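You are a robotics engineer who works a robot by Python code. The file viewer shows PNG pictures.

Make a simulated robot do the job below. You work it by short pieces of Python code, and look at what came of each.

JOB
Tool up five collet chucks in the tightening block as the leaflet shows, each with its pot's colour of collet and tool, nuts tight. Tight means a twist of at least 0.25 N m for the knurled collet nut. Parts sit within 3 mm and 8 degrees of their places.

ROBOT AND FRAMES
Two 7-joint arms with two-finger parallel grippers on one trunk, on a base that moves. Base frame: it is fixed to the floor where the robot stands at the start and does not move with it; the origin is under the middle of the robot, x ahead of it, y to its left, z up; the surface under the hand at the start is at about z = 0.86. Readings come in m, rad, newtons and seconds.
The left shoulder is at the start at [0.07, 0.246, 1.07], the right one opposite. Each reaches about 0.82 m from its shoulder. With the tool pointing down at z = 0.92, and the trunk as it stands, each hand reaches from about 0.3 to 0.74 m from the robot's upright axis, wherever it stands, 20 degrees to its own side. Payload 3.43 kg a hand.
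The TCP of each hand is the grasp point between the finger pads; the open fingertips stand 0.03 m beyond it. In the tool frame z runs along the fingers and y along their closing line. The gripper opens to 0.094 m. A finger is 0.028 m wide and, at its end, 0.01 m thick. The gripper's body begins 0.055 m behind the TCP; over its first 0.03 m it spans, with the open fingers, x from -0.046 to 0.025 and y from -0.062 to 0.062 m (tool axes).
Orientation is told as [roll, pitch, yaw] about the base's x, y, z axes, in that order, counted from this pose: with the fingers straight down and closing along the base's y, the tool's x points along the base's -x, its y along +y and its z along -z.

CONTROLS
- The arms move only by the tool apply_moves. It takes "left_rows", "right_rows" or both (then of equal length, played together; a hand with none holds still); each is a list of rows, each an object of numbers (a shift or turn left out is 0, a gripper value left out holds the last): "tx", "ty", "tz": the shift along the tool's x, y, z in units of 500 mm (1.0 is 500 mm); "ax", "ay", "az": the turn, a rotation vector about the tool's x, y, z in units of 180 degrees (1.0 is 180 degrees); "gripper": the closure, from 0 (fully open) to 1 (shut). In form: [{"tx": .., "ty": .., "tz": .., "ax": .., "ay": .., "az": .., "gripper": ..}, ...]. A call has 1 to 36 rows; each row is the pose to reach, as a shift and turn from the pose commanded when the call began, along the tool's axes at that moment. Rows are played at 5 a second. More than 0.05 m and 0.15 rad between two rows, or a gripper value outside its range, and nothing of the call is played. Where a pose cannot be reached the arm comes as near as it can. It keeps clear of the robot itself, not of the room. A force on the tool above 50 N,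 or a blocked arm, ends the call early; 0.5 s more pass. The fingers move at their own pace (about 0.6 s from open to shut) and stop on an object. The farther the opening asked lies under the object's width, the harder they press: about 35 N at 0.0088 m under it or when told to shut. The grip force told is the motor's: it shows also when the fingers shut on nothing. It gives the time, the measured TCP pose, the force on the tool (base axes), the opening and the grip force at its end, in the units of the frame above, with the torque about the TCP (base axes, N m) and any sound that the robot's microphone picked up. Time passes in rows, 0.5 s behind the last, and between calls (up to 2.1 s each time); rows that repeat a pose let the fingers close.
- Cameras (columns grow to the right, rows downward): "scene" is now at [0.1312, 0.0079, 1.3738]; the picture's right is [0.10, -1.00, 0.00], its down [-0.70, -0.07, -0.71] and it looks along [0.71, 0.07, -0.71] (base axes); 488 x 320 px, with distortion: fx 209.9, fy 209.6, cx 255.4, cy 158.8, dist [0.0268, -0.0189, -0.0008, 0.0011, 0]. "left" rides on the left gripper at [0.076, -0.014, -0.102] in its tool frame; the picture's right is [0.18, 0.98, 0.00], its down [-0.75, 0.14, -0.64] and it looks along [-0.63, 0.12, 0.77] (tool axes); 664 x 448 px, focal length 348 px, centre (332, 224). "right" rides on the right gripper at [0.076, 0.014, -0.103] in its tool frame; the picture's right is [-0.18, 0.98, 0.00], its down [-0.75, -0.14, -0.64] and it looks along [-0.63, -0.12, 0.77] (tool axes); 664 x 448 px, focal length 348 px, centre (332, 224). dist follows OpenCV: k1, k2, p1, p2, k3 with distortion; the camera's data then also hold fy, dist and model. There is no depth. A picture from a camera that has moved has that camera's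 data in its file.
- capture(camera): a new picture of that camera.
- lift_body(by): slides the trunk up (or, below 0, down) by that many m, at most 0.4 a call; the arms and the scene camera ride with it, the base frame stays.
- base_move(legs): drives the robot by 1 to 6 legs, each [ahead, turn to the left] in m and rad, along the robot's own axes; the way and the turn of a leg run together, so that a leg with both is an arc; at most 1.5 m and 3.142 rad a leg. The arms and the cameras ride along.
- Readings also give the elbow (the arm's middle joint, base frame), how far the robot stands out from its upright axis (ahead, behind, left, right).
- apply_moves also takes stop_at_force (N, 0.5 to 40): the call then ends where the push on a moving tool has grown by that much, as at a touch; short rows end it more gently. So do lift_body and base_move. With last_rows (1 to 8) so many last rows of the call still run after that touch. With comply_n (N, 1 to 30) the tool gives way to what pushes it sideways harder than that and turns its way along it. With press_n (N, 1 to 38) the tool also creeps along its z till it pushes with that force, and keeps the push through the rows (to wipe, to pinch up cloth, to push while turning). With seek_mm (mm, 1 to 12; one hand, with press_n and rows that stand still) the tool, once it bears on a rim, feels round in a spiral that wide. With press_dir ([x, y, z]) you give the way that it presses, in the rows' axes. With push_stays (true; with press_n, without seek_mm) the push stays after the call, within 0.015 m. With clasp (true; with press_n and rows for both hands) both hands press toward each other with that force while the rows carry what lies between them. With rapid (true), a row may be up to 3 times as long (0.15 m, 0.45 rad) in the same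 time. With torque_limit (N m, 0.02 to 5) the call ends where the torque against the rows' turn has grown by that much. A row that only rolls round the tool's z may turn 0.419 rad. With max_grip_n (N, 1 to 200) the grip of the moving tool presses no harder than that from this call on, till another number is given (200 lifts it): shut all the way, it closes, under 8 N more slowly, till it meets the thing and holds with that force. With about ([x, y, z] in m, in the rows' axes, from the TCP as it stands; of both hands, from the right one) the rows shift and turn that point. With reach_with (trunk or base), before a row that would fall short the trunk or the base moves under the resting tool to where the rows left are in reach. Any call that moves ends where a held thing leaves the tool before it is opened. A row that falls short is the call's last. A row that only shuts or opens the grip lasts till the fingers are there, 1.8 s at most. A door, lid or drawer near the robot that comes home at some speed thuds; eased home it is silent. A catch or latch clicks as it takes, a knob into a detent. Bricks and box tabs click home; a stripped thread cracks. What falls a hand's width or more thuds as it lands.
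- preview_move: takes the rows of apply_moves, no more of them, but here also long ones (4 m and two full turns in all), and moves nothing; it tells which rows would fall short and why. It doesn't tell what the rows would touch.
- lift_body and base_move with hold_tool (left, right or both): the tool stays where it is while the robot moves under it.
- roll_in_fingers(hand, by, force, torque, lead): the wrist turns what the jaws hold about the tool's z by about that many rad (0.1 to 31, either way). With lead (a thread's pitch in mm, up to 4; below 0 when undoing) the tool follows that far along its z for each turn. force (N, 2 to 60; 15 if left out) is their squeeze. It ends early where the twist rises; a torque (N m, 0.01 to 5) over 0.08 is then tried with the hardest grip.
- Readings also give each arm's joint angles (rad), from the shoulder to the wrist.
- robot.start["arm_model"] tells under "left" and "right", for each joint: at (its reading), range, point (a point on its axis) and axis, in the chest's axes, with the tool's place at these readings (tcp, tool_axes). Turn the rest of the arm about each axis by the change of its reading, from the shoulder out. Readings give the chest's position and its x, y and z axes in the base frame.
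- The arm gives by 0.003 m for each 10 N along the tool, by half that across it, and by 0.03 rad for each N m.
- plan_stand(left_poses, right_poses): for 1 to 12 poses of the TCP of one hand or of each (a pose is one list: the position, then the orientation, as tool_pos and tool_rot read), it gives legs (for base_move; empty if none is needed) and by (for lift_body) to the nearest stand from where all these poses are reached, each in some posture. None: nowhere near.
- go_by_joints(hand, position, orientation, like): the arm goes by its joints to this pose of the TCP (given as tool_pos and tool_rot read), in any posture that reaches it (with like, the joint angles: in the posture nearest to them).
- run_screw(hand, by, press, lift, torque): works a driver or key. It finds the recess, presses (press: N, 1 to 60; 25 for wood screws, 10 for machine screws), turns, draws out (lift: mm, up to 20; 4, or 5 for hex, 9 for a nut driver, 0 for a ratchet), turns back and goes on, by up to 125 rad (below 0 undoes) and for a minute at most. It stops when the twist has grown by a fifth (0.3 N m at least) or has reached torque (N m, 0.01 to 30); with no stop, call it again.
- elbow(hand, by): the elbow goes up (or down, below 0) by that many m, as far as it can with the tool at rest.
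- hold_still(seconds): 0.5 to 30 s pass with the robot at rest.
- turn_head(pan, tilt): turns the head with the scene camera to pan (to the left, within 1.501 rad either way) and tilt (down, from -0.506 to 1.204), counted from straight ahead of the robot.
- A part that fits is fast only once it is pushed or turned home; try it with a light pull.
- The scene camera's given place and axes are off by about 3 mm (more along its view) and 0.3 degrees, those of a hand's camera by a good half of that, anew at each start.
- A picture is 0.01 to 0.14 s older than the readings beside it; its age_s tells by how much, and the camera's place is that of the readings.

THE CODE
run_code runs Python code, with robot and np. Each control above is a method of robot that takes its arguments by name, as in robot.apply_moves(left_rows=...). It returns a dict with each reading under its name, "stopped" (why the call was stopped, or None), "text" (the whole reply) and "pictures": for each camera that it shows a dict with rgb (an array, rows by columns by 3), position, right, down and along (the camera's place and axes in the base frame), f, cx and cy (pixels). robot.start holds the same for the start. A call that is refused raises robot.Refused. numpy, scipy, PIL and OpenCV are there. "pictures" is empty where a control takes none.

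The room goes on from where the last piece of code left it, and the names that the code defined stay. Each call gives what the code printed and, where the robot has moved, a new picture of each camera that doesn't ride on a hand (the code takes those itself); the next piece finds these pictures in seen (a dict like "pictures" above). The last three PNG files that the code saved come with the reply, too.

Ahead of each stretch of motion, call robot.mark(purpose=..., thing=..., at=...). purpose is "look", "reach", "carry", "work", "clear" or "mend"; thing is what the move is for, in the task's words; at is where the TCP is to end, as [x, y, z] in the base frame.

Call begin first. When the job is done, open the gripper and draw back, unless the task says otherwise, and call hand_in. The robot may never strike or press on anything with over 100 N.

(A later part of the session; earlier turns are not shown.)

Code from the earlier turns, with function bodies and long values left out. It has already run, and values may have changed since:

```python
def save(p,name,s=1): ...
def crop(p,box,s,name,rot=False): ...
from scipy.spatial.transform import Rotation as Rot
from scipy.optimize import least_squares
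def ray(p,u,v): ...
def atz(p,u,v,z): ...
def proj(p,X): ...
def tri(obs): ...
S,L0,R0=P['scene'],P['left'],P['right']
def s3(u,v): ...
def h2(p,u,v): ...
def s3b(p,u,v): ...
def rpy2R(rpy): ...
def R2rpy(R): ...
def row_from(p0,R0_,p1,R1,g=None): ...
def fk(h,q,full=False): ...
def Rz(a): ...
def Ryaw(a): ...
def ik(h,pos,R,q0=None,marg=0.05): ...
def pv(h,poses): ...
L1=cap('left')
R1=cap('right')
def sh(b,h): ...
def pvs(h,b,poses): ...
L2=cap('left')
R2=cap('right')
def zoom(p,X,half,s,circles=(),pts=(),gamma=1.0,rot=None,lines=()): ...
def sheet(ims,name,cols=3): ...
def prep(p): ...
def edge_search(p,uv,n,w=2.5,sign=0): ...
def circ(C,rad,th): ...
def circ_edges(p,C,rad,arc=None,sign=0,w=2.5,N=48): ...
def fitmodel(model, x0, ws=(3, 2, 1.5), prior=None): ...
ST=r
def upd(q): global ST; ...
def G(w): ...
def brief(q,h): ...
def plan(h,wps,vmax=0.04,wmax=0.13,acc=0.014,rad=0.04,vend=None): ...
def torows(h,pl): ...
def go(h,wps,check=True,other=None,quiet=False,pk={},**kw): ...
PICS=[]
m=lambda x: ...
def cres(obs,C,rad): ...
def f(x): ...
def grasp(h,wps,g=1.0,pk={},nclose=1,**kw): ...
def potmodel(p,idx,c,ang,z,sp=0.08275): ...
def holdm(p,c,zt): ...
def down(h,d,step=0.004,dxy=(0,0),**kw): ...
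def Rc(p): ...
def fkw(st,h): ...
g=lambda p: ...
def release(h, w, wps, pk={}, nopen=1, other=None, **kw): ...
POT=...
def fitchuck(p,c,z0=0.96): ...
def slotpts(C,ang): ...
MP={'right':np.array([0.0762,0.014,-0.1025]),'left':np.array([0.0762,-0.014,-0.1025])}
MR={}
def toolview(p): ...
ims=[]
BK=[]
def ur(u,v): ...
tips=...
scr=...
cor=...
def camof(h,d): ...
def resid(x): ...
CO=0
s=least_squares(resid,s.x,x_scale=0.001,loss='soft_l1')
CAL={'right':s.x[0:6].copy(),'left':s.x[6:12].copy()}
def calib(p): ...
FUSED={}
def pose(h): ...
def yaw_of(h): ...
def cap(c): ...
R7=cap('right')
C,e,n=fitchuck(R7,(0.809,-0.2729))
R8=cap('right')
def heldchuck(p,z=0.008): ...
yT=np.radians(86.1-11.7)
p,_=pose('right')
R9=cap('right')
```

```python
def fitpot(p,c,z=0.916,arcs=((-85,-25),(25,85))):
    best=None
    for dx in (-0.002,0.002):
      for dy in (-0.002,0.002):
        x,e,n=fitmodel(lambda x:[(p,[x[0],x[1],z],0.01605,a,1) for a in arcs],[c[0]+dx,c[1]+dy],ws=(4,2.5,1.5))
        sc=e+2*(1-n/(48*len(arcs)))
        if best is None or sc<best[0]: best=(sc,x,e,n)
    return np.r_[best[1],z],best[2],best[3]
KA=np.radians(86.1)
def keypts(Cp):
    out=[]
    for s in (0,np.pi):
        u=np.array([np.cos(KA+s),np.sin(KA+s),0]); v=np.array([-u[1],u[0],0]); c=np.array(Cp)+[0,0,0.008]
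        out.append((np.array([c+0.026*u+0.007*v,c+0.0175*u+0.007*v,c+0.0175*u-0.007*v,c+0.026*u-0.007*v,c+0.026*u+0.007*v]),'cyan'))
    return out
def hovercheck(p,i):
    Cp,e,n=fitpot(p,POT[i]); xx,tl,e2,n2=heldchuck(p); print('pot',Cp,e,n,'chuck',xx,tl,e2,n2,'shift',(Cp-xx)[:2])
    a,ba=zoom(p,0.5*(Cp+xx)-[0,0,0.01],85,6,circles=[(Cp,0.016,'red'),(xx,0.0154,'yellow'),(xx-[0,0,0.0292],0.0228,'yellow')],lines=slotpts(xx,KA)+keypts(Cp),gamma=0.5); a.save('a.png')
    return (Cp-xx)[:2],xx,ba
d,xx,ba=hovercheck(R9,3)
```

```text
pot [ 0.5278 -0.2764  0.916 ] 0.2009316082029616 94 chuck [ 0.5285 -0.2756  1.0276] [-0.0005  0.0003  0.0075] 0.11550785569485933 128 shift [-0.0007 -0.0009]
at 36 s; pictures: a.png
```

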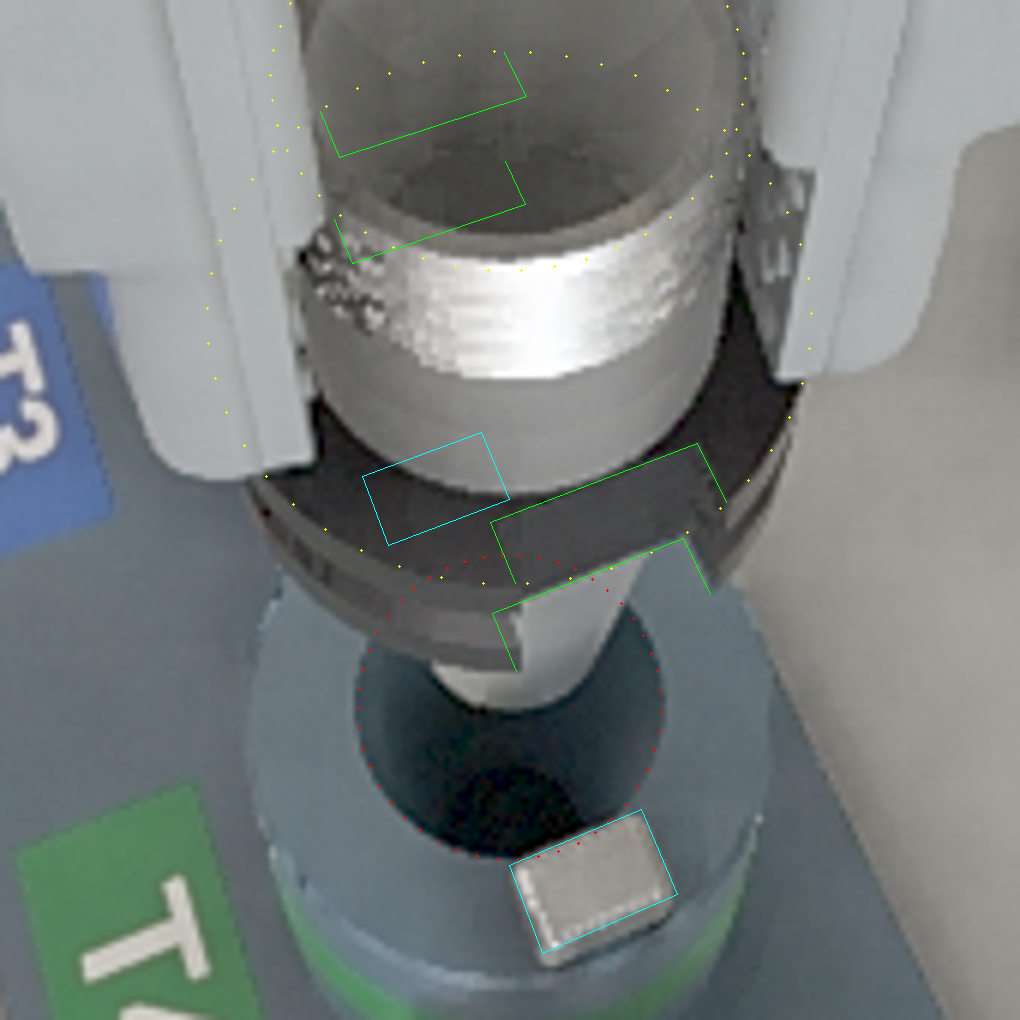

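```python
def seatchuck(d,xx,dyaw):
    p,_=pose('right'); y=yaw_of('right')+dyaw; tgt=p[:2]+d; dz=xx[2]-0.9622
    go('right',[dict(p=(tgt[0],tgt[1],p[2]-0.015),yaw=y,r=0.01),dict(p=(tgt[0],tgt[1],p[2]-dz+0.014),yaw=y)],pk=dict(vmax=0.02))
    down('right',0.021,step=0.003,stop_at_force=9)
    q=cap('right'); print('chuck',heldchuck(q)); return q
R10=seatchuck(d,xx,np.radians(-1)); crop(R10,(200,30,460,270),4,'right.png',True)
```

```text
right t 37.6 pos [0.5298, -0.2791, 0.9836] rot [0.001, -0.001, 1.286] F [-0.2, 0.1, -3.8] T [0.01, -0.01, 0.01] w 0.0308 g 36.0 q [2.021, 0.253, 1.23, 2.021, -0.846, -1.419, 0.852] STOP: None
    ["right joints allow a turn about the tool's z of: [3.142, -4.712]"]
right t 39.6 pos [0.5279, -0.2772, 0.971] rot [0.001, -0.001, 1.286] F [-1.4, 0.0, -1.7] T [0.02, -0.03, 0.04] w 0.0308 g 34.8 q [1.99, 0.248, 1.216, 2.023, -0.894, -1.401, 0.864] STOP: stopped in row 7 (right hand): the force on the tool changed by as much as was asked; the commanded pose now lies on the row's line, as far along as the tool got
    ["right joints allow a turn about the tool's z of: [2.967, -4.538]", "stopped in row 7 (right hand): the force on the tool changed by as much as was asked; the commanded pose now lies on the row's line, as far along as the tool got"]
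chuck (array([ 0.5275, -0.2774,  0.9645]), array([-0.0005,  0.0003,  0.0075]), 0.10049152934102266, 132)
at 40 s; pictures: scene, right.png
```

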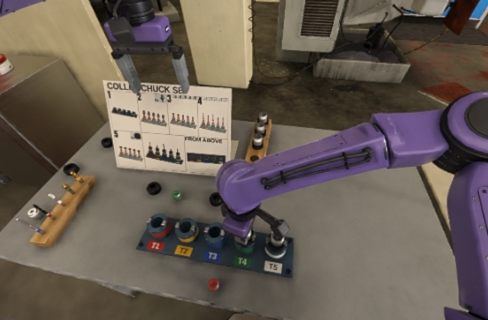

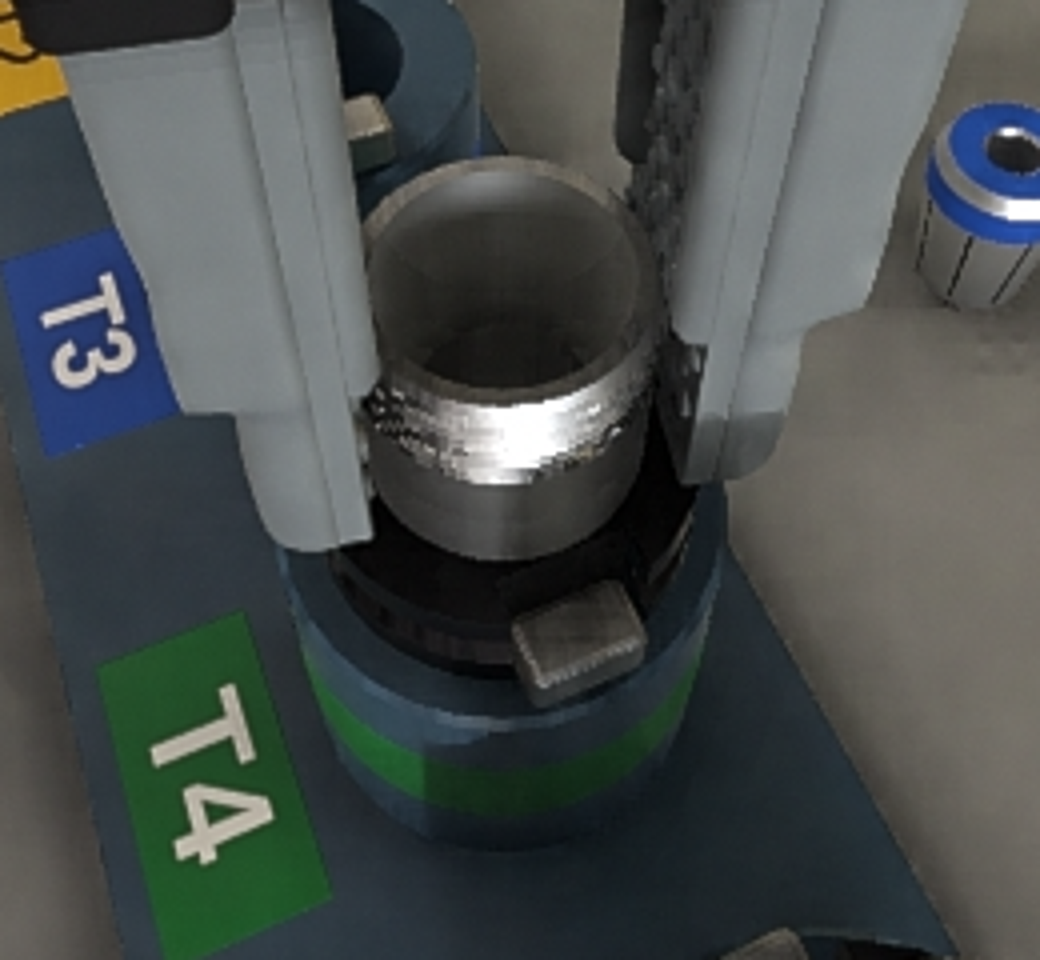

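```python
C3,e,n=fitchuck(R7,(0.874,-0.277)); print(C3,e,n)
C4=C3+[0.065,-0.0043,0]
a,ba=zoom(R7,C3-[0,0,0.025],45,10,circles=[(C3,0.0154,'red'),(C3-[0,0,0.0292],0.0228,'red')],lines=slotpts(C3,np.radians(105)),gamma=0.5)
b,bb=zoom(R7,C4-[0,0,0.025],45,10,circles=[(C4-[0,0,0.0292],0.0228,'red')],lines=slotpts(C4,np.radians(140)),gamma=0.5)
sheet([a,b],'a.png')
```

```text
[ 0.8742 -0.2771  0.96  ] 0.09010250802909321 141
at 40 s; pictures: a.png
```

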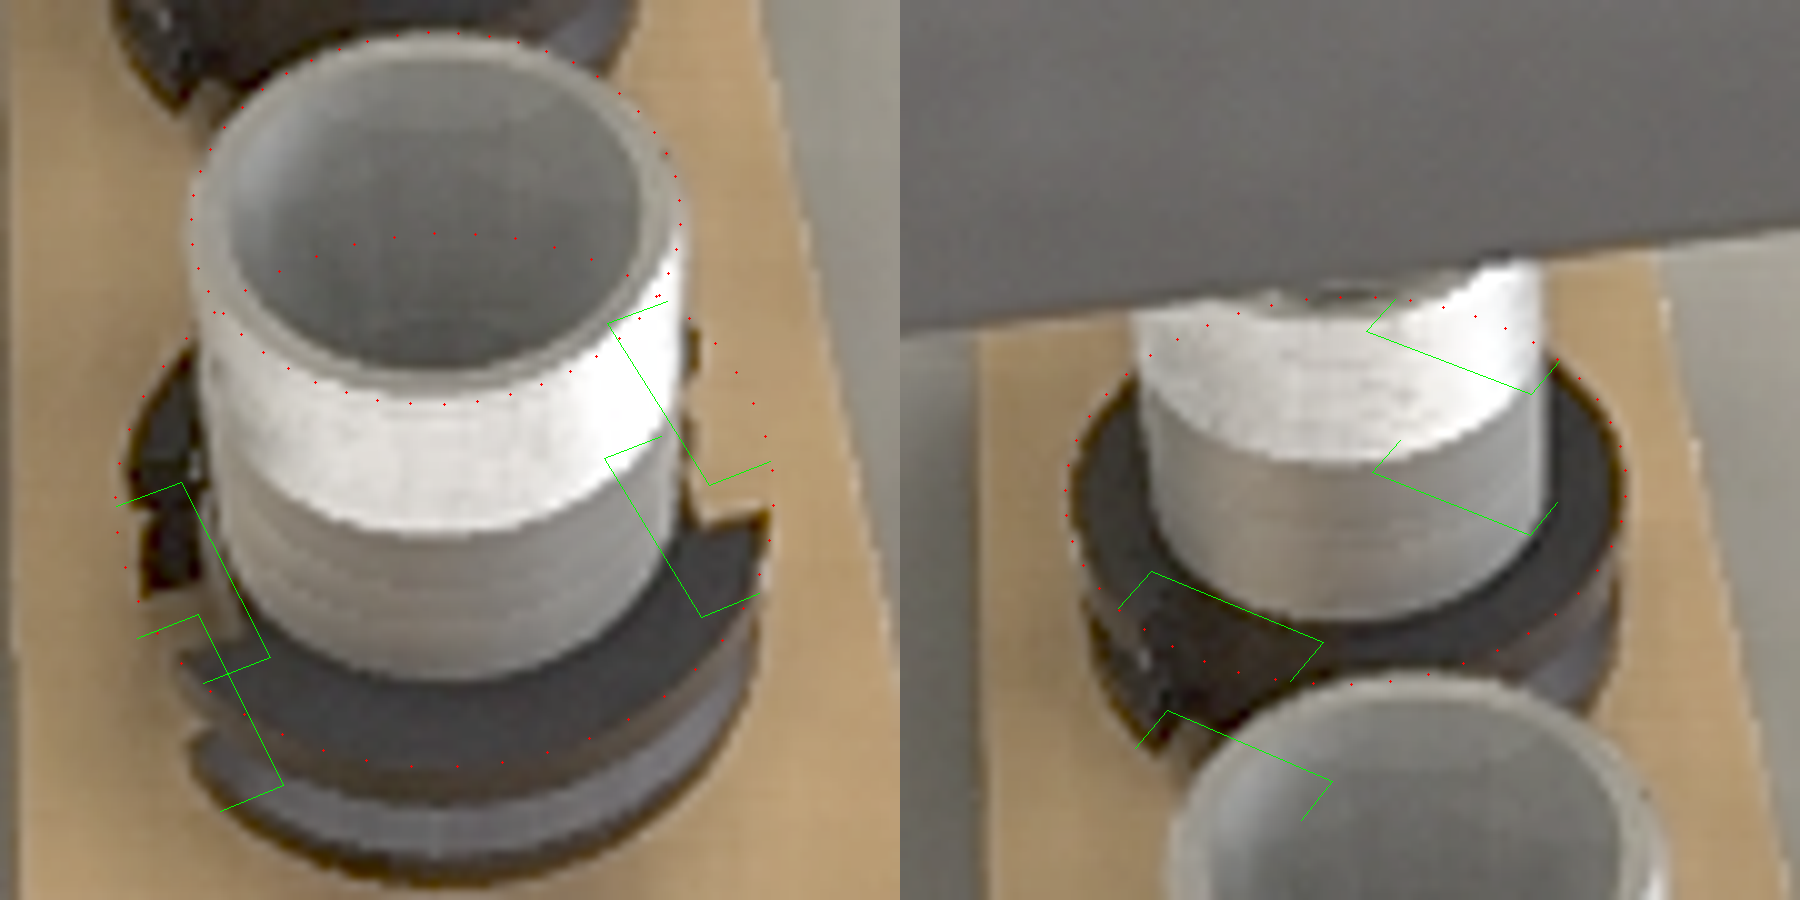

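```python
p,_=pose('right')
robot.mark(purpose='reach',thing='third collet chuck',at=[0.874,-0.277,0.966])
release('right',0.055,[dict(p=(p[0],p[1],1.035),r=0.03),dict(p=(0.77,-0.295,1.035),yaw=0.785,w=0.055)])
q=upd(robot.base_move(legs=[[0,0.745]],hold_tool='right')); print(q['text'])
```

```text
right t 42.7 pos [0.7696, -0.295, 1.0347] rot [0.002, -0.001, 0.785] F [0.5, 0.0, -0.1] T [0.0, 0.05, -0.01] w 0.0548 g 0.0 q [1.92, 0.127, 1.169, 1.112, -0.578, -1.71, 0.717] STOP: None
    ["right joints allow a turn about the tool's z of: [2.793, -4.363]"]
clock: 49.6
left_tool_pos: [0.3977, 0.2073, 1.2497]
left_tool_rot: [-0.004, 0.004, 0.859]
left_wrist_force: [-0.7, 0.5, 0.4]
left_torque: [0.03, 0.02, 0.0]
left_width: 0.0937
left_grasp_force: 0.0
left_joint angles: [2.663, 0.201, 0.414, 1.194, 0.265, -1.908, 0.915]
left_elbow: [0.1145, 0.0227, 1.4139]
right_tool_pos: [0.7694, -0.2883, 1.0335]
right_tool_rot: [0.0, -0.001, 0.796]
right_wrist_force: [-0.6, 0.5, -1.0]
right_torque: [-0.01, -0.01, 0.04]
right_width: 0.0548
right_grasp_force: 0.0
right_joint angles: [2.508, 1.518, 0.764, 2.021, -0.784, -2.054, 1.239]
right_elbow: [0.6664, -0.6093, 1.1911]
trunk travel left (down, up): [-0.753, 0.087]
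robot x, y, heading: [0.1985, -0.3369, 0.853]
stands out: [0.609, 0.272, 0.362, 0.6]
chest position: [0.1909, -0.3374, 1.1736]
chest axes: [[0.6554, 0.7553, -0.0001], [-0.7553, 0.6554, 0.0001], [0.0001, 0.0, 1.0]]
head pan, tilt: [-0.002, 0.85]
at 50 s; pictures: scene
```

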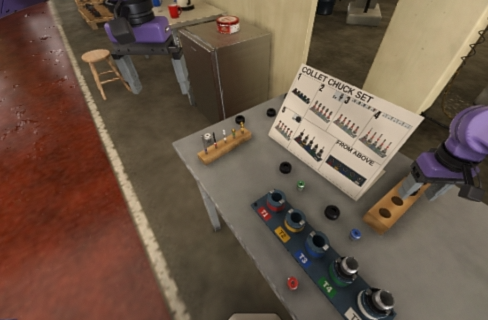

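```python
R11=cap('right'); crop(R11,(0,0,664,448),2,'right.png',True)
S6=cap('scene'); save(S6,'scene.png',3)
for c in (C3,C4): print(c,proj(R11,c))
```

```text
[ 0.8742 -0.2771  0.96  ] [[260.5993 249.5841]]
[ 0.9392 -0.2814  0.96  ] [[218.1504 294.875 ]]
at 50 s; pictures: right.png, scene.png
```

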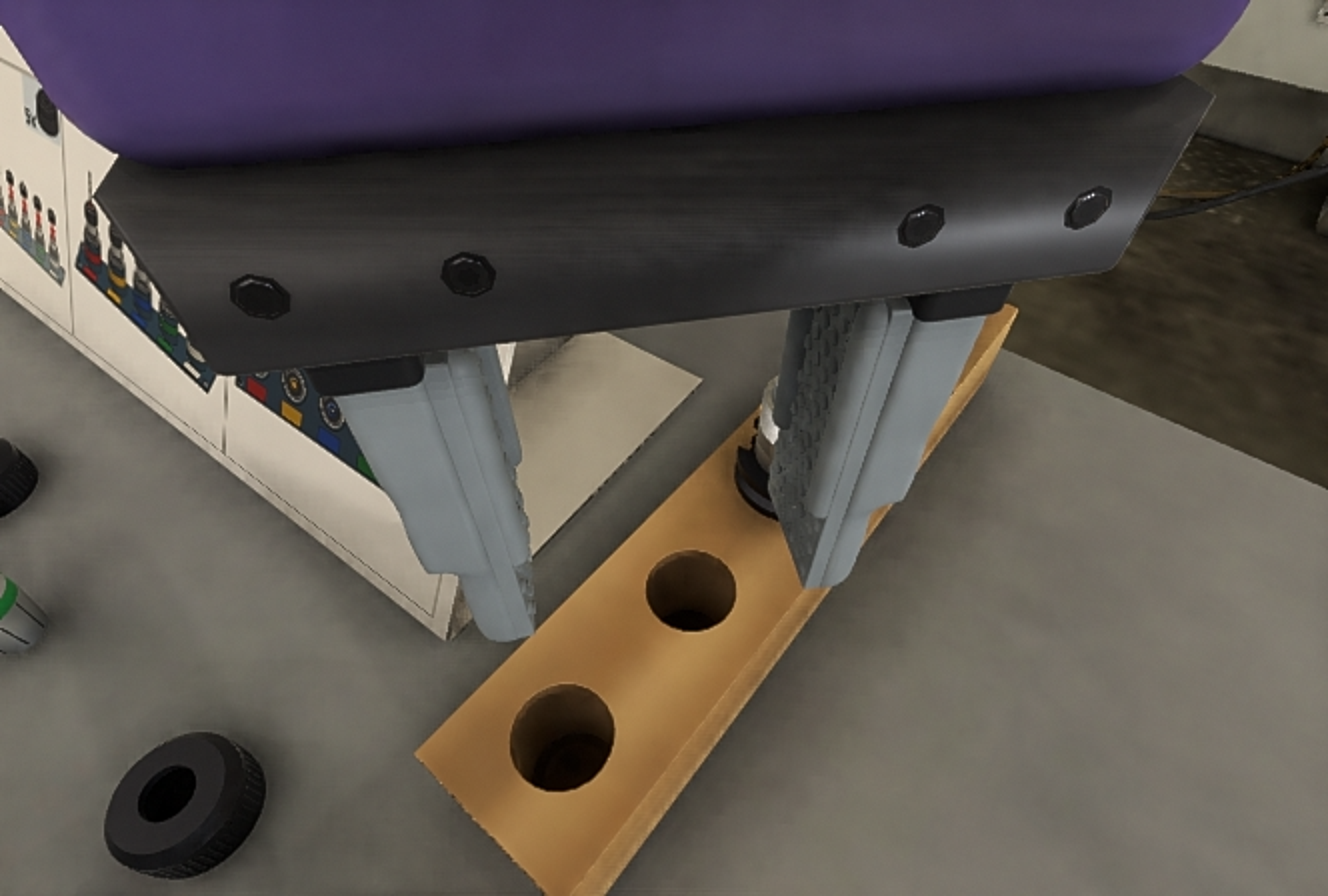

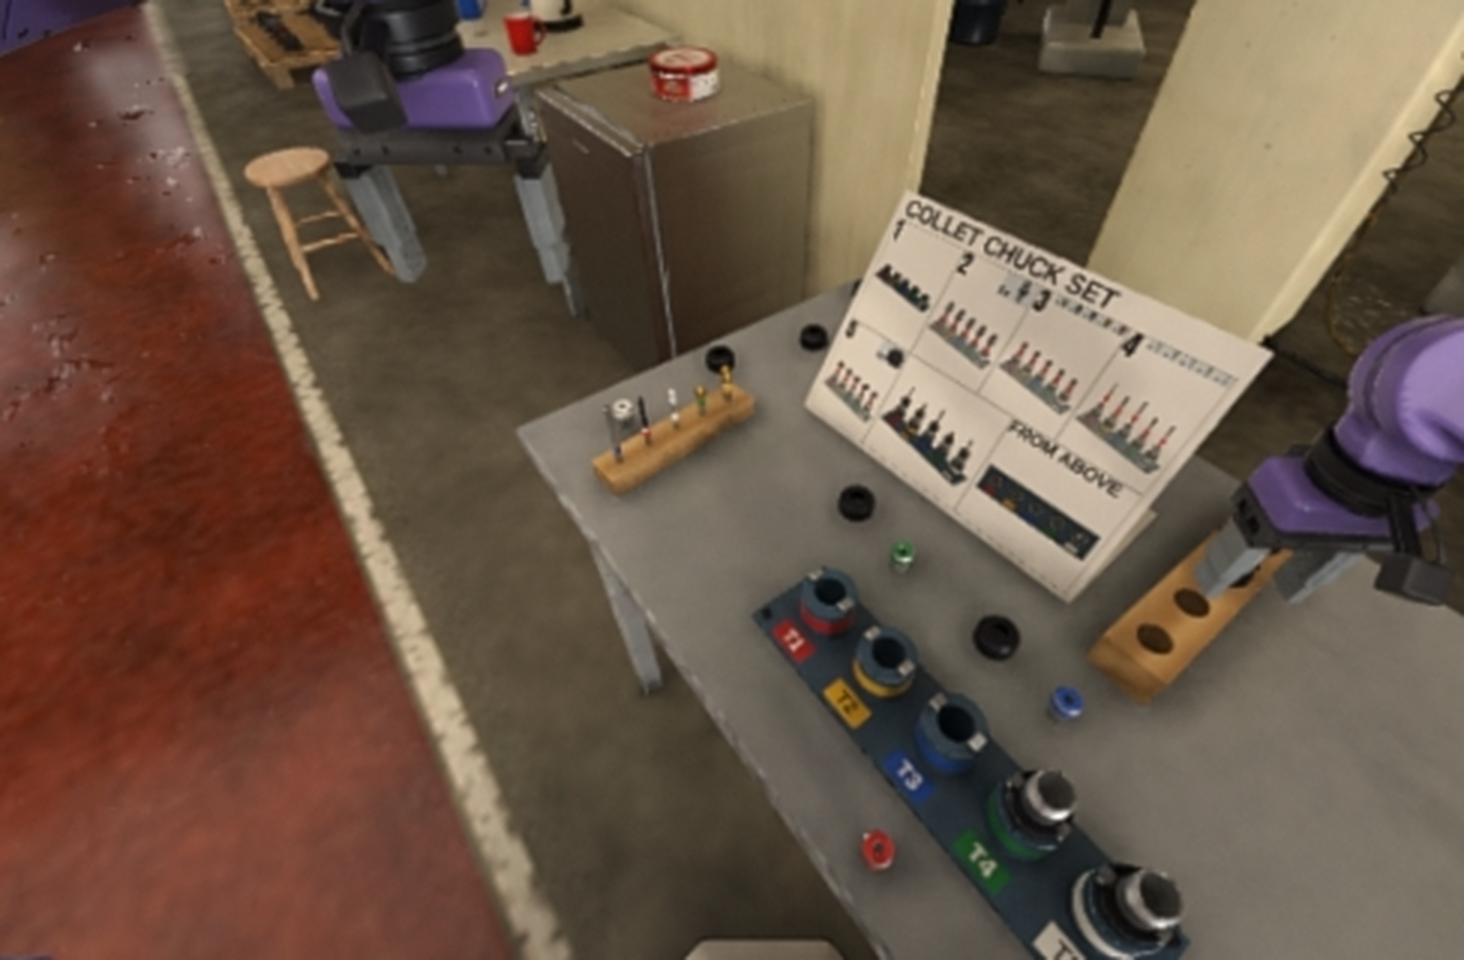

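```python
hs=[]
for c in ((0.742,-0.268),(0.808,-0.2726)):
    x,e,n=fitmodel(lambda x:[(R11,[x[0],x[1],0.914],x[2],None,1)],[c[0],c[1],0.016],ws=(8,5,3,1.5)); print(x,e,n); hs.append(x[:2])
print('leaflet corner',atz(R11,*ur(447,640),0.86),atz(R11,*ur(702,380),0.862))
c=hs[1]+(hs[1]-hs[0]); print(c)
assert np.linalg.norm(c-C3[:2])<0.006
go('right',[dict(p=(c[0],c[1],1.025),yaw=0.785,w=0.052)],pk=dict(vmax=0.03))
R12=cap('right'); crop(R12,(0,0,664,448),2,'right.png',True)
C,e,n=fitchuck(R12,c); print(C,e,n,pose('right')[0])
a,ba=zoom(R12,C-[0,0,0.025],55,9,circles=[(C,0.0154,'red'),(C-[0,0,0.0292],0.0228,'red')],lines=slotpts(C,np.radians(96)),gamma=0.5); a.save('a.png')
```

```text
[ 0.7436 -0.2687  0.0161] 0.09072553754727417 48
[ 0.8088 -0.2734  0.0161] 0.10686676816509988 48
leaflet corner [ 0.7553 -0.1875  0.86  ] [ 0.9464 -0.1916  0.862 ]
[ 0.874  -0.2781]
right t 51.6 pos [0.8746, -0.2779, 1.0261] rot [0.004, 0.001, 0.79] F [-0.2, -1.1, -0.2] T [0.02, 0.01, 0.0] w 0.0524 g 0.1 q [2.351, 1.271, 0.75, 1.571, -0.784, -1.822, 0.843] STOP: None
    ["right joints allow a turn about the tool's z of: [3.491, -3.84]"]
[ 0.8742 -0.2776  0.96  ] 0.19517538788808278 144 [ 0.874  -0.2781  1.0265]
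at 52 s; pictures: scene, right.png, a.png
```

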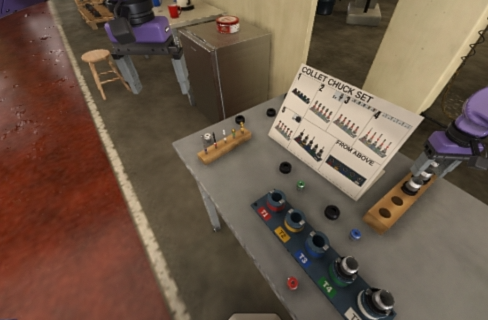

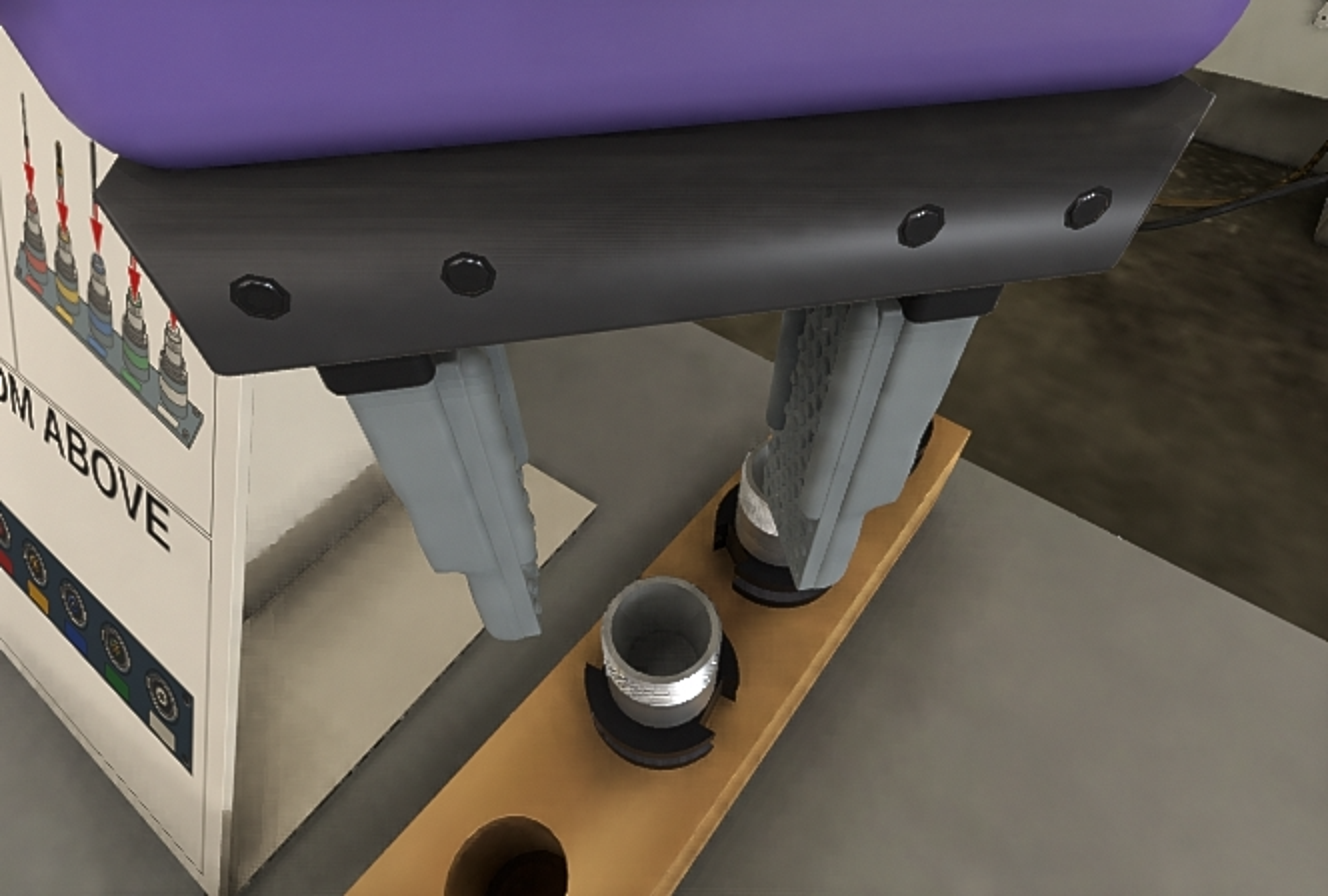

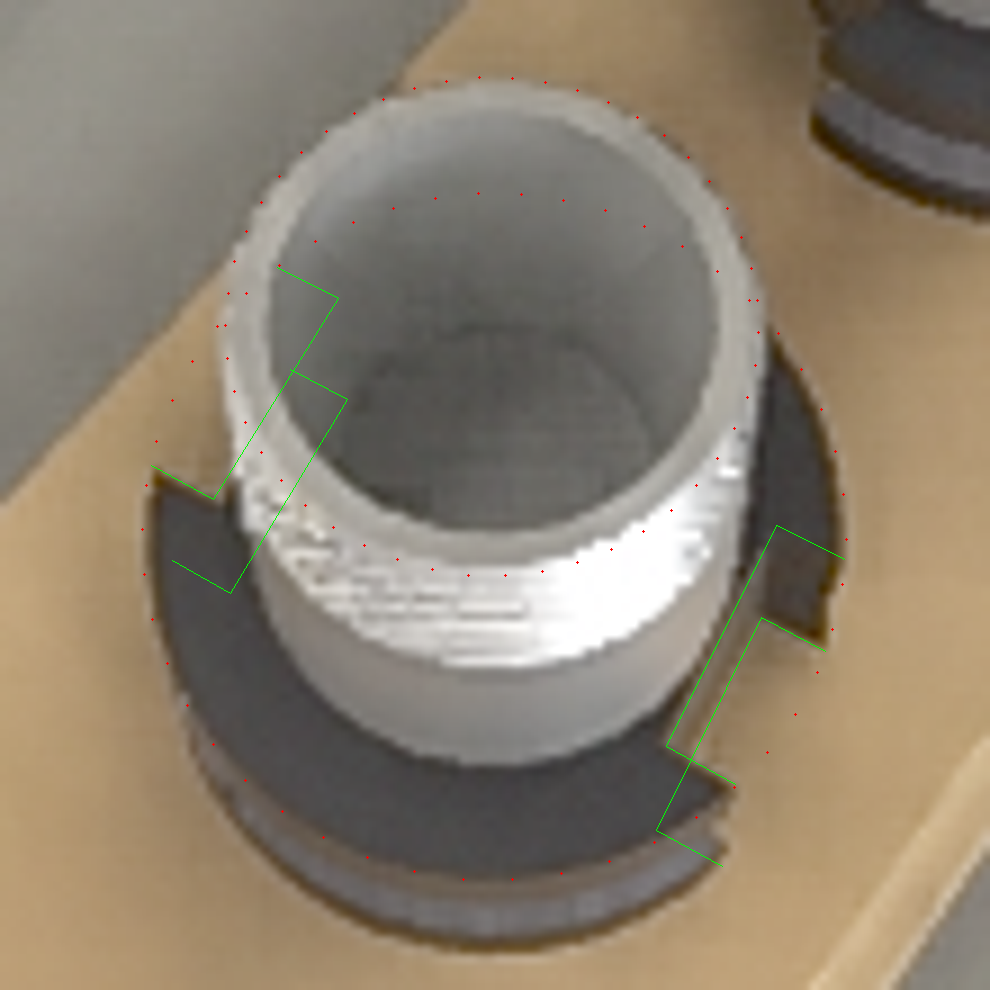

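```python
POT=np.array([[0.5336+(2-i)*0.08275*np.cos(KA),-0.1943+(2-i)*0.08275*np.sin(KA)] for i in range(5)])
y0=yaw_of('right')
robot.mark(purpose='reach',thing='third collet chuck',at=[C[0],C[1],0.966])
grasp('right',[dict(p=(C[0],C[1],1.0),yaw=y0,w=0.052,r=0.02),dict(p=(C[0],C[1],0.966),yaw=y0,w=0.048)],pk=dict(vmax=0.025))
R13=cap('right'); print(heldchuck(R13)); crop(R13,(0,0,664,448),2,'b.png',True)
yT=yaw_of('right')+np.radians(86.1-96.5)
robot.mark(purpose='carry',thing='third collet chuck to pot T3',at=[POT[2][0],POT[2][1],0.97])
p,_=pose('right')
go('right',[dict(p=(p[0],p[1],1.065),r=0.025),dict(p=(0.73,-0.28,1.065),yaw=y0-0.05,r=0.06),dict(p=(POT[2][0],POT[2][1],1.062),yaw=yT,r=0.025),dict(p=(POT[2][0],POT[2][1],1.035),yaw=yT)],pk=dict(vmax=0.035,acc=0.01))
R14=cap('right'); crop(R14,(0,0,664,448),2,'right.png',True)
d,xx,ba=hovercheck(R14,2)
```

```text
right t 54.1 pos [0.8746, -0.2774, 0.9649] rot [0.001, 0.0, 0.788] F [0.8, -1.1, -0.4] T [0.03, 0.05, -0.01] w 0.0313 g 34.9 q [2.239, 1.265, 0.707, 1.578, -0.897, -1.618, 0.763] STOP: None
    ["right joints allow a turn about the tool's z of: [3.491, -3.84]"]
(array([ 0.8743, -0.2782,  0.9586]), array([ 0.0009, -0.001 ,  0.0061]), 0.2982466059170167, 97)
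right t 58.4 pos [0.5319, -0.1943, 1.0354] rot [0.001, 0.001, 0.606] F [0.5, -1.3, -4.1] T [0.01, 0.0, 0.0] w 0.0314 g 34.5 q [2.468, 0.92, 0.89, 2.417, -0.719, -1.511, 1.943] STOP: None
    ["right joints allow a turn about the tool's z of: [1.571, -5.934]"]
pot [ 0.533  -0.1953  0.916 ] 0.14104697094165253 72 chuck [ 0.5326 -0.1958  1.0291] [ 0.0004 -0.0012  0.0069] 0.34050490677111694 86 shift [0.0004 0.0005]
at 58 s; pictures: scene, b.png, right.png, a.png
```

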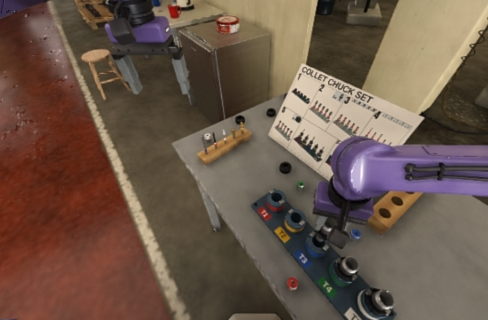

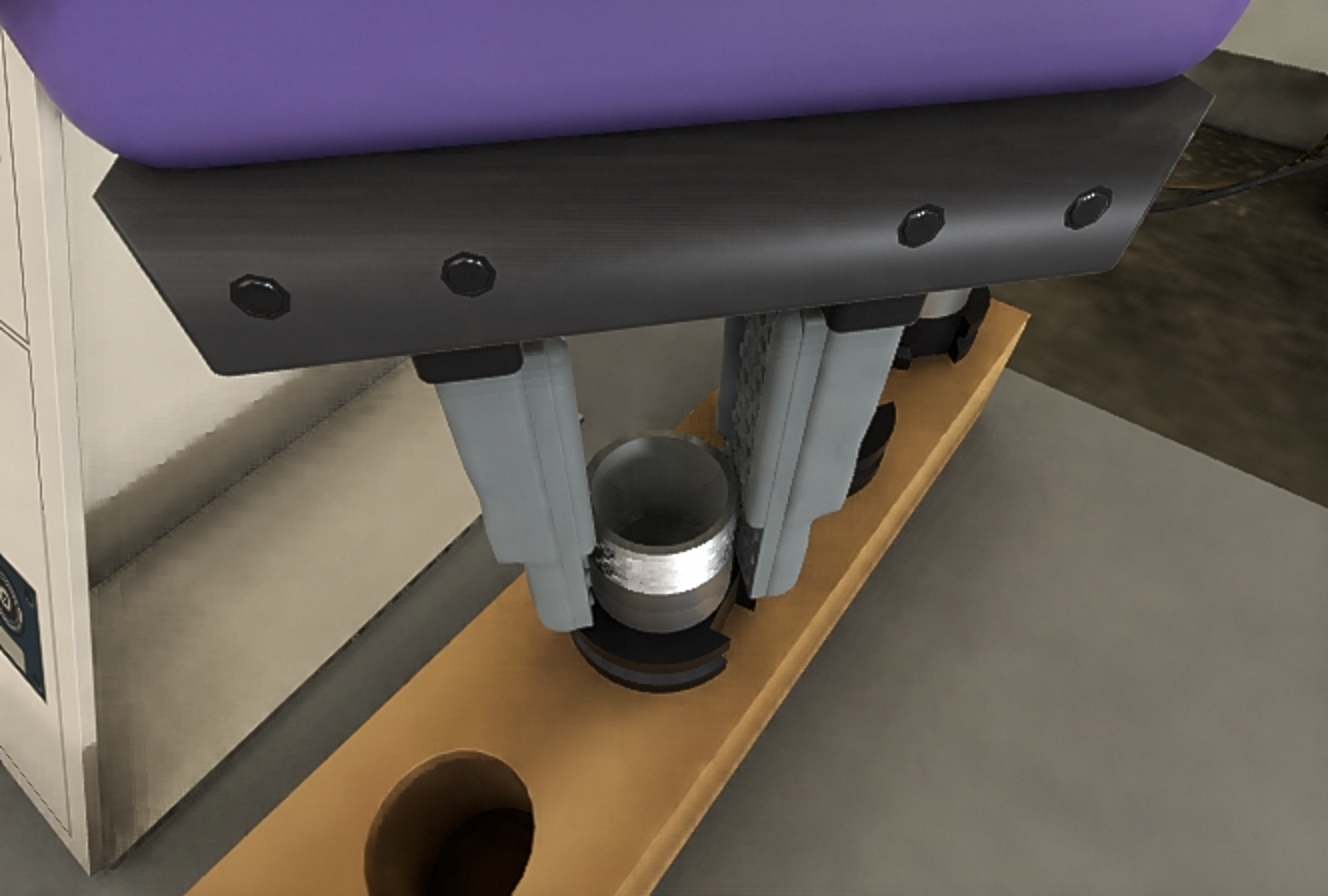

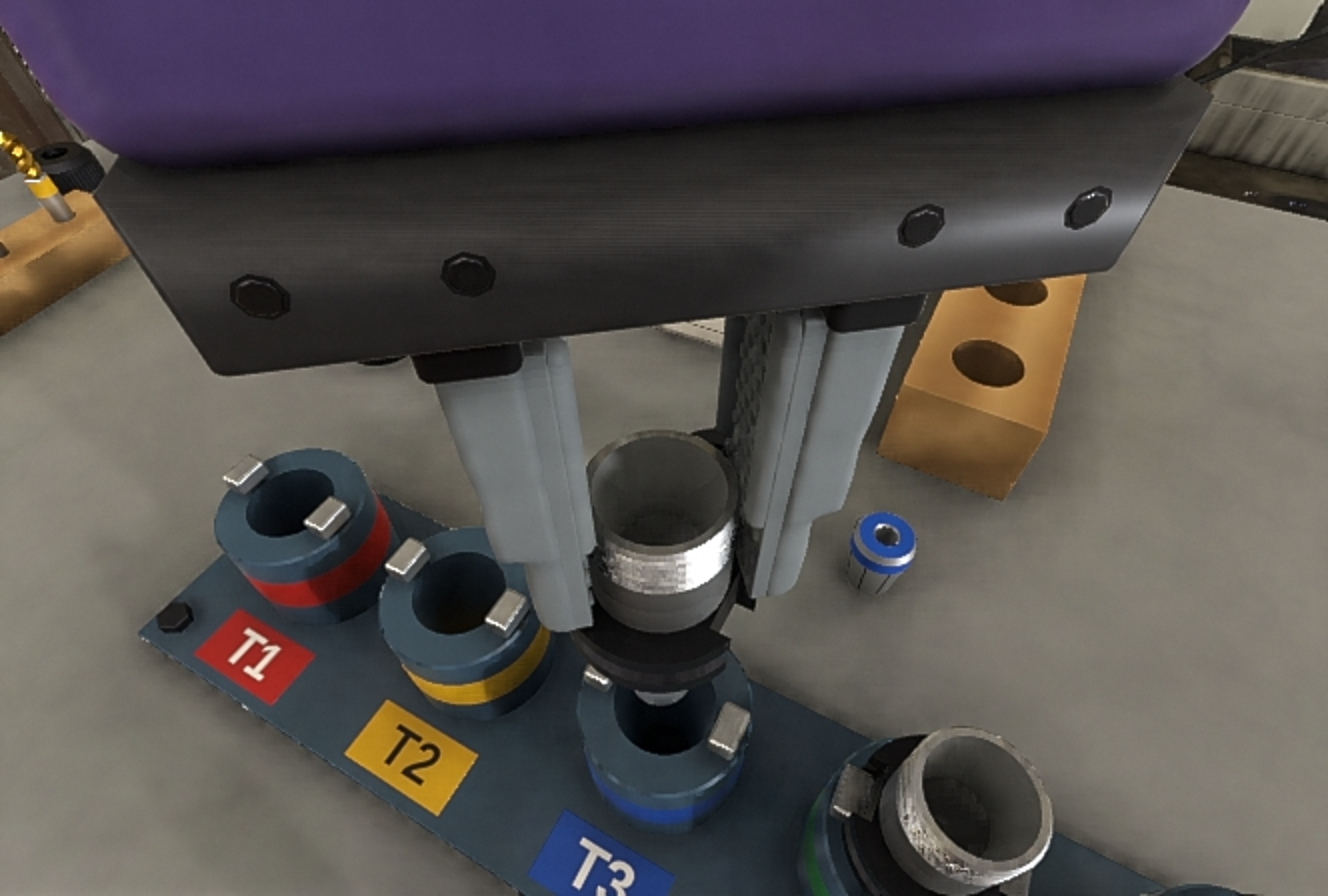

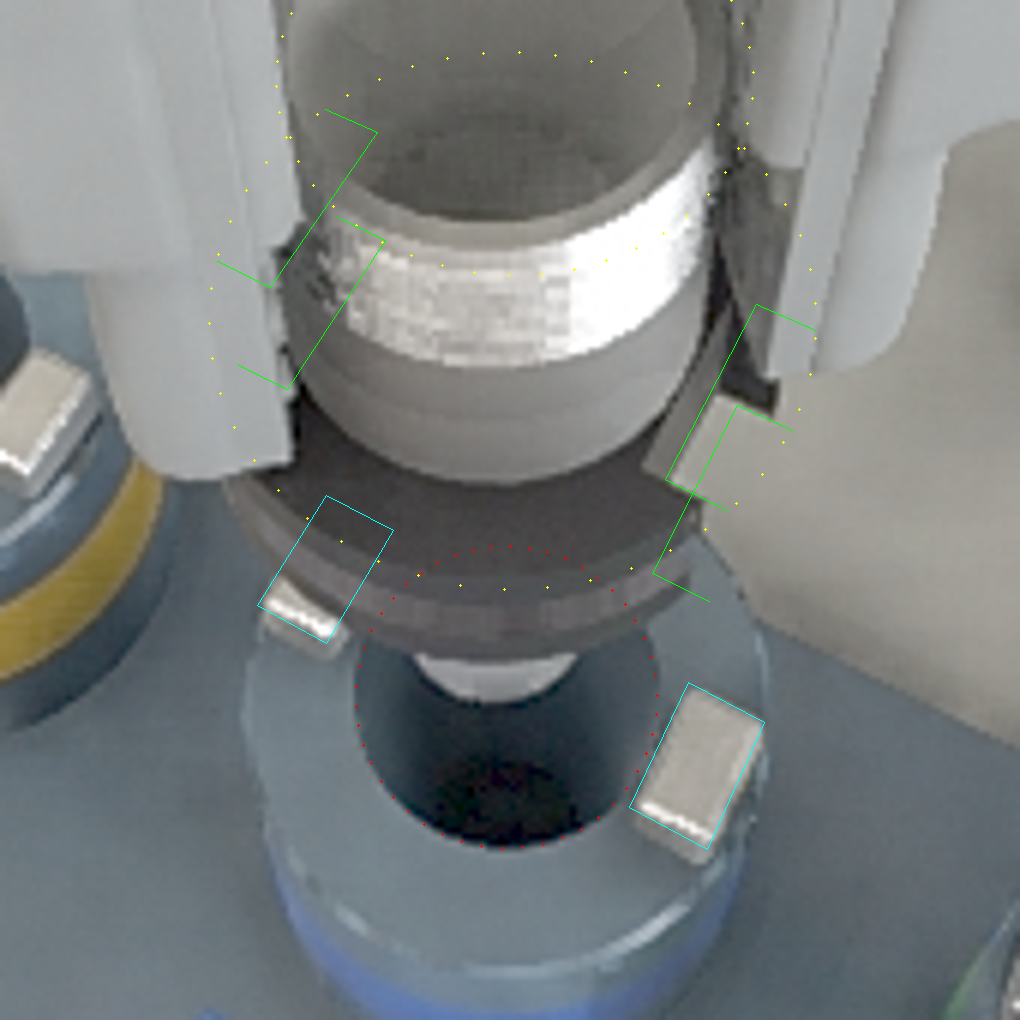

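```python
def heldchuck(p,z=0.007):
    tp,tR=p['fp'],p['fR']; best=None
    for dx in (-0.002,0,0.002):
      for dz in (-0.002,0.001):
        xx,e,n=fitmodel(lambda x:holdm(p,x[:2],x[2]),tp+tR@[dx,0.0,z+dz],ws=(3,2,1.5))
        sc=e+2*(1-n/144)
        if best is None or sc<best[0]: best=(sc,xx,e,n)
    _,xx,e,n=best
    return xx,tR.T@(xx-tp),e,n
d,xx,ba=hovercheck(R14,2)
C,e,n=fitchuck(R14,POT[3],0.9635); print('T4 chuck',C,e,n)
for i in (0,1): print(fitpot(R14,POT[i],arcs=((-180,180),)))
```

```text
pot [ 0.533  -0.1953  0.916 ] 0.14104697094165253 72 chuck [ 0.5326 -0.1941  1.03  ] [-0.0006  0.0002  0.0061] 0.10866687122194355 135 shift [ 0.0004 -0.0012]
T4 chuck [ 0.5274 -0.2776  0.9635] 0.14994015400928065 129
(array([ 0.5444, -0.0296,  0.916 ]), 0.20338672998135232, 35)
(array([ 0.5388, -0.1124,  0.916 ]), 0.30454525488213624, 42)
at 58 s; pictures: a.png
```

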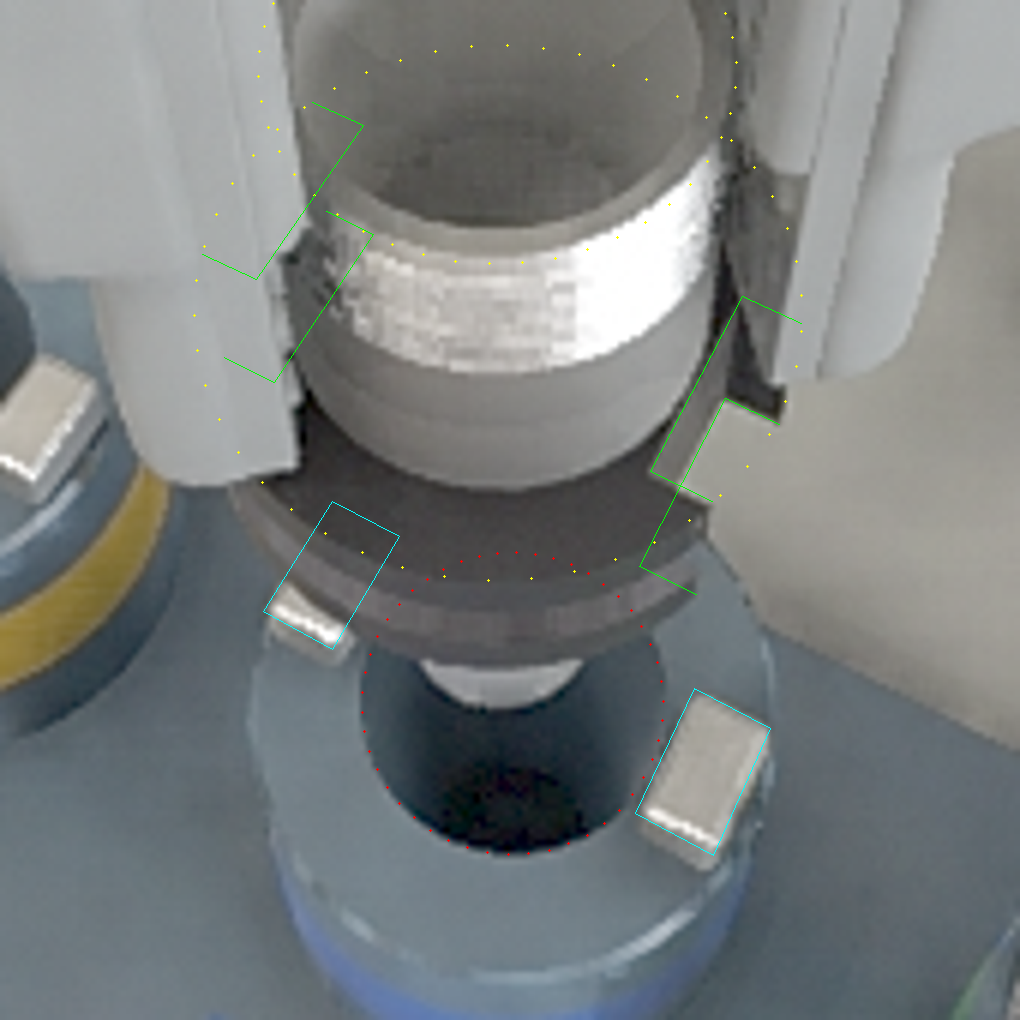

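```python
R15=seatchuck(d,xx,0.003); crop(R15,(200,30,460,270),4,'right.png',True)
```

```text
right t 59.8 pos [0.5338, -0.1956, 0.9815] rot [-0.001, 0.002, 0.606] F [0.3, -0.3, -5.3] T [0.01, 0.01, -0.02] w 0.0314 g 34.8 q [2.325, 0.906, 0.829, 2.438, -0.955, -1.393, 1.963] STOP: None
    ["right joints allow a turn about the tool's z of: [2.269, -5.236]"]
right t 61.7 pos [0.5319, -0.1961, 0.9693] rot [0.0, 0.002, 0.606] F [-2.7, -2.0, -3.5] T [-0.06, 0.09, 0.01] w 0.0314 g 34.6 q [2.297, 0.888, 0.812, 2.435, -1.002, -1.356, 1.965] STOP: stopped in row 7 (right hand): the force on the tool changed by as much as was asked; the commanded pose now lies on the row's line, as far along as the tool got
    ["right joints allow a turn about the tool's z of: [2.793, -5.236]", "stopped in row 7 (right hand): the force on the tool changed by as much as was asked; the commanded pose now lies on the row's line, as far along as the tool got"]
chuck (array([ 0.5327, -0.1954,  0.9631]), array([-0.0006,  0.0002,  0.0061]), 0.16293743429337987, 126)
at 62 s; pictures: scene, right.png
```

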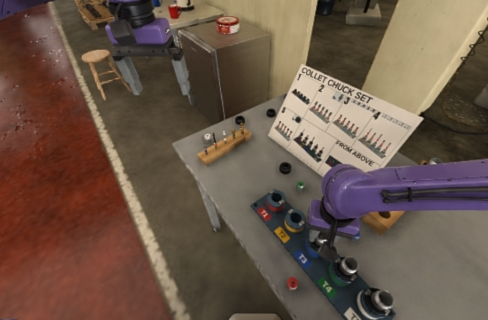

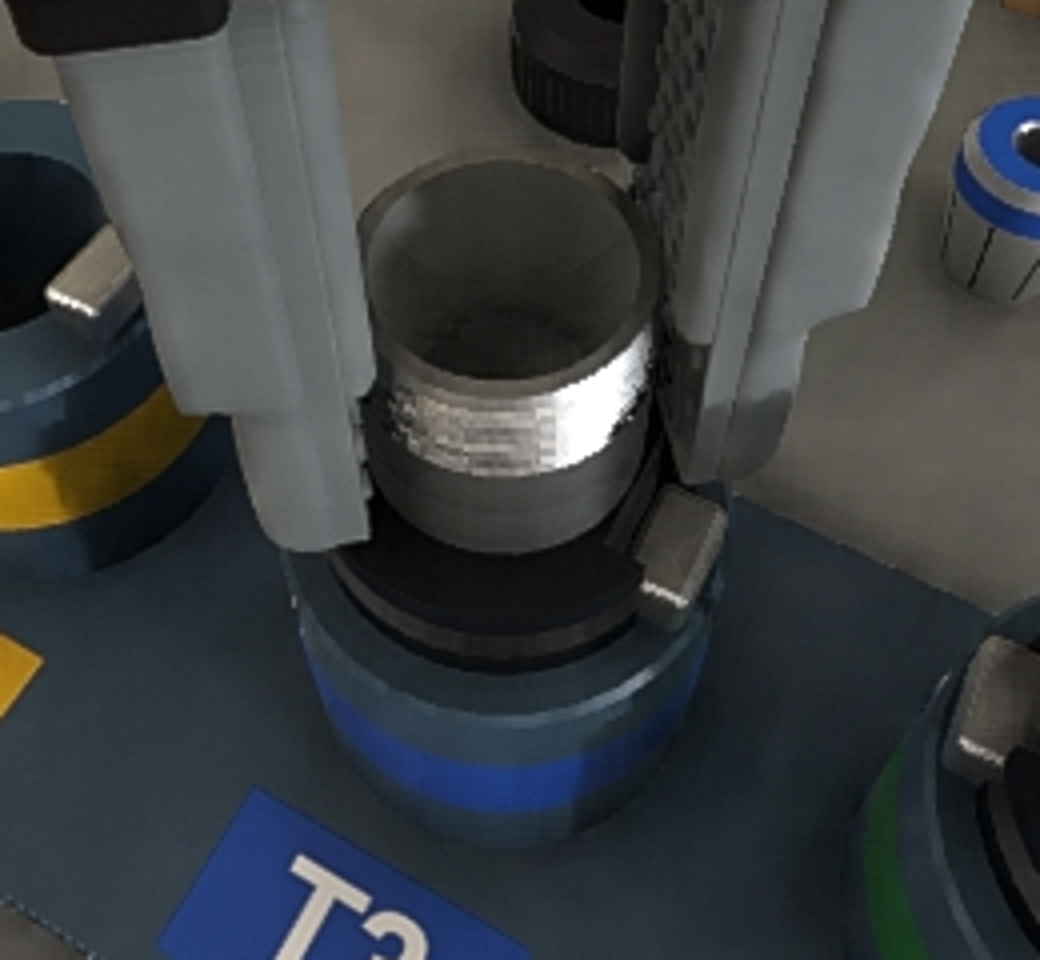

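```python
p,_=pose('right'); c=np.array([0.939,-0.2822])
robot.mark(purpose='reach',thing='fourth collet chuck',at=[c[0],c[1],0.966])
release('right',0.052,[dict(p=(p[0],p[1],1.035),r=0.03),dict(p=(0.73,-0.285,1.035),yaw=1.15,r=0.07),dict(p=(c[0],c[1],1.025),yaw=1.70,w=0.048)])
R16=cap('right'); crop(R16,(0,0,664,448),2,'right.png',True)
C,e,n=fitchuck(R16,c); print(C,e,n,pose('right')[0])
a,ba=zoom(R16,C-[0,0,0.025],55,9,circles=[(C,0.0154,'red'),(C-[0,0,0.0292],0.0228,'red')],lines=slotpts(C,np.radians(143)),gamma=0.5); a.save('a.png')
```

```text
right t 66.3 pos [0.9412, -0.281, 1.026] rot [-0.003, -0.001, 1.702] F [-0.4, -0.7, 0.1] T [-0.02, 0.0, -0.03] w 0.0481 g 0.0 q [2.168, 1.131, 0.829, 1.229, -0.728, -1.777, -0.3] STOP: None
    ["right joints allow a turn about the tool's z of: [4.189, -2.793]"]
[ 0.9409 -0.2824  0.96  ] 0.29135625738239146 144 [ 0.941  -0.2815  1.0264]
at 66 s; pictures: scene, right.png, a.png
```

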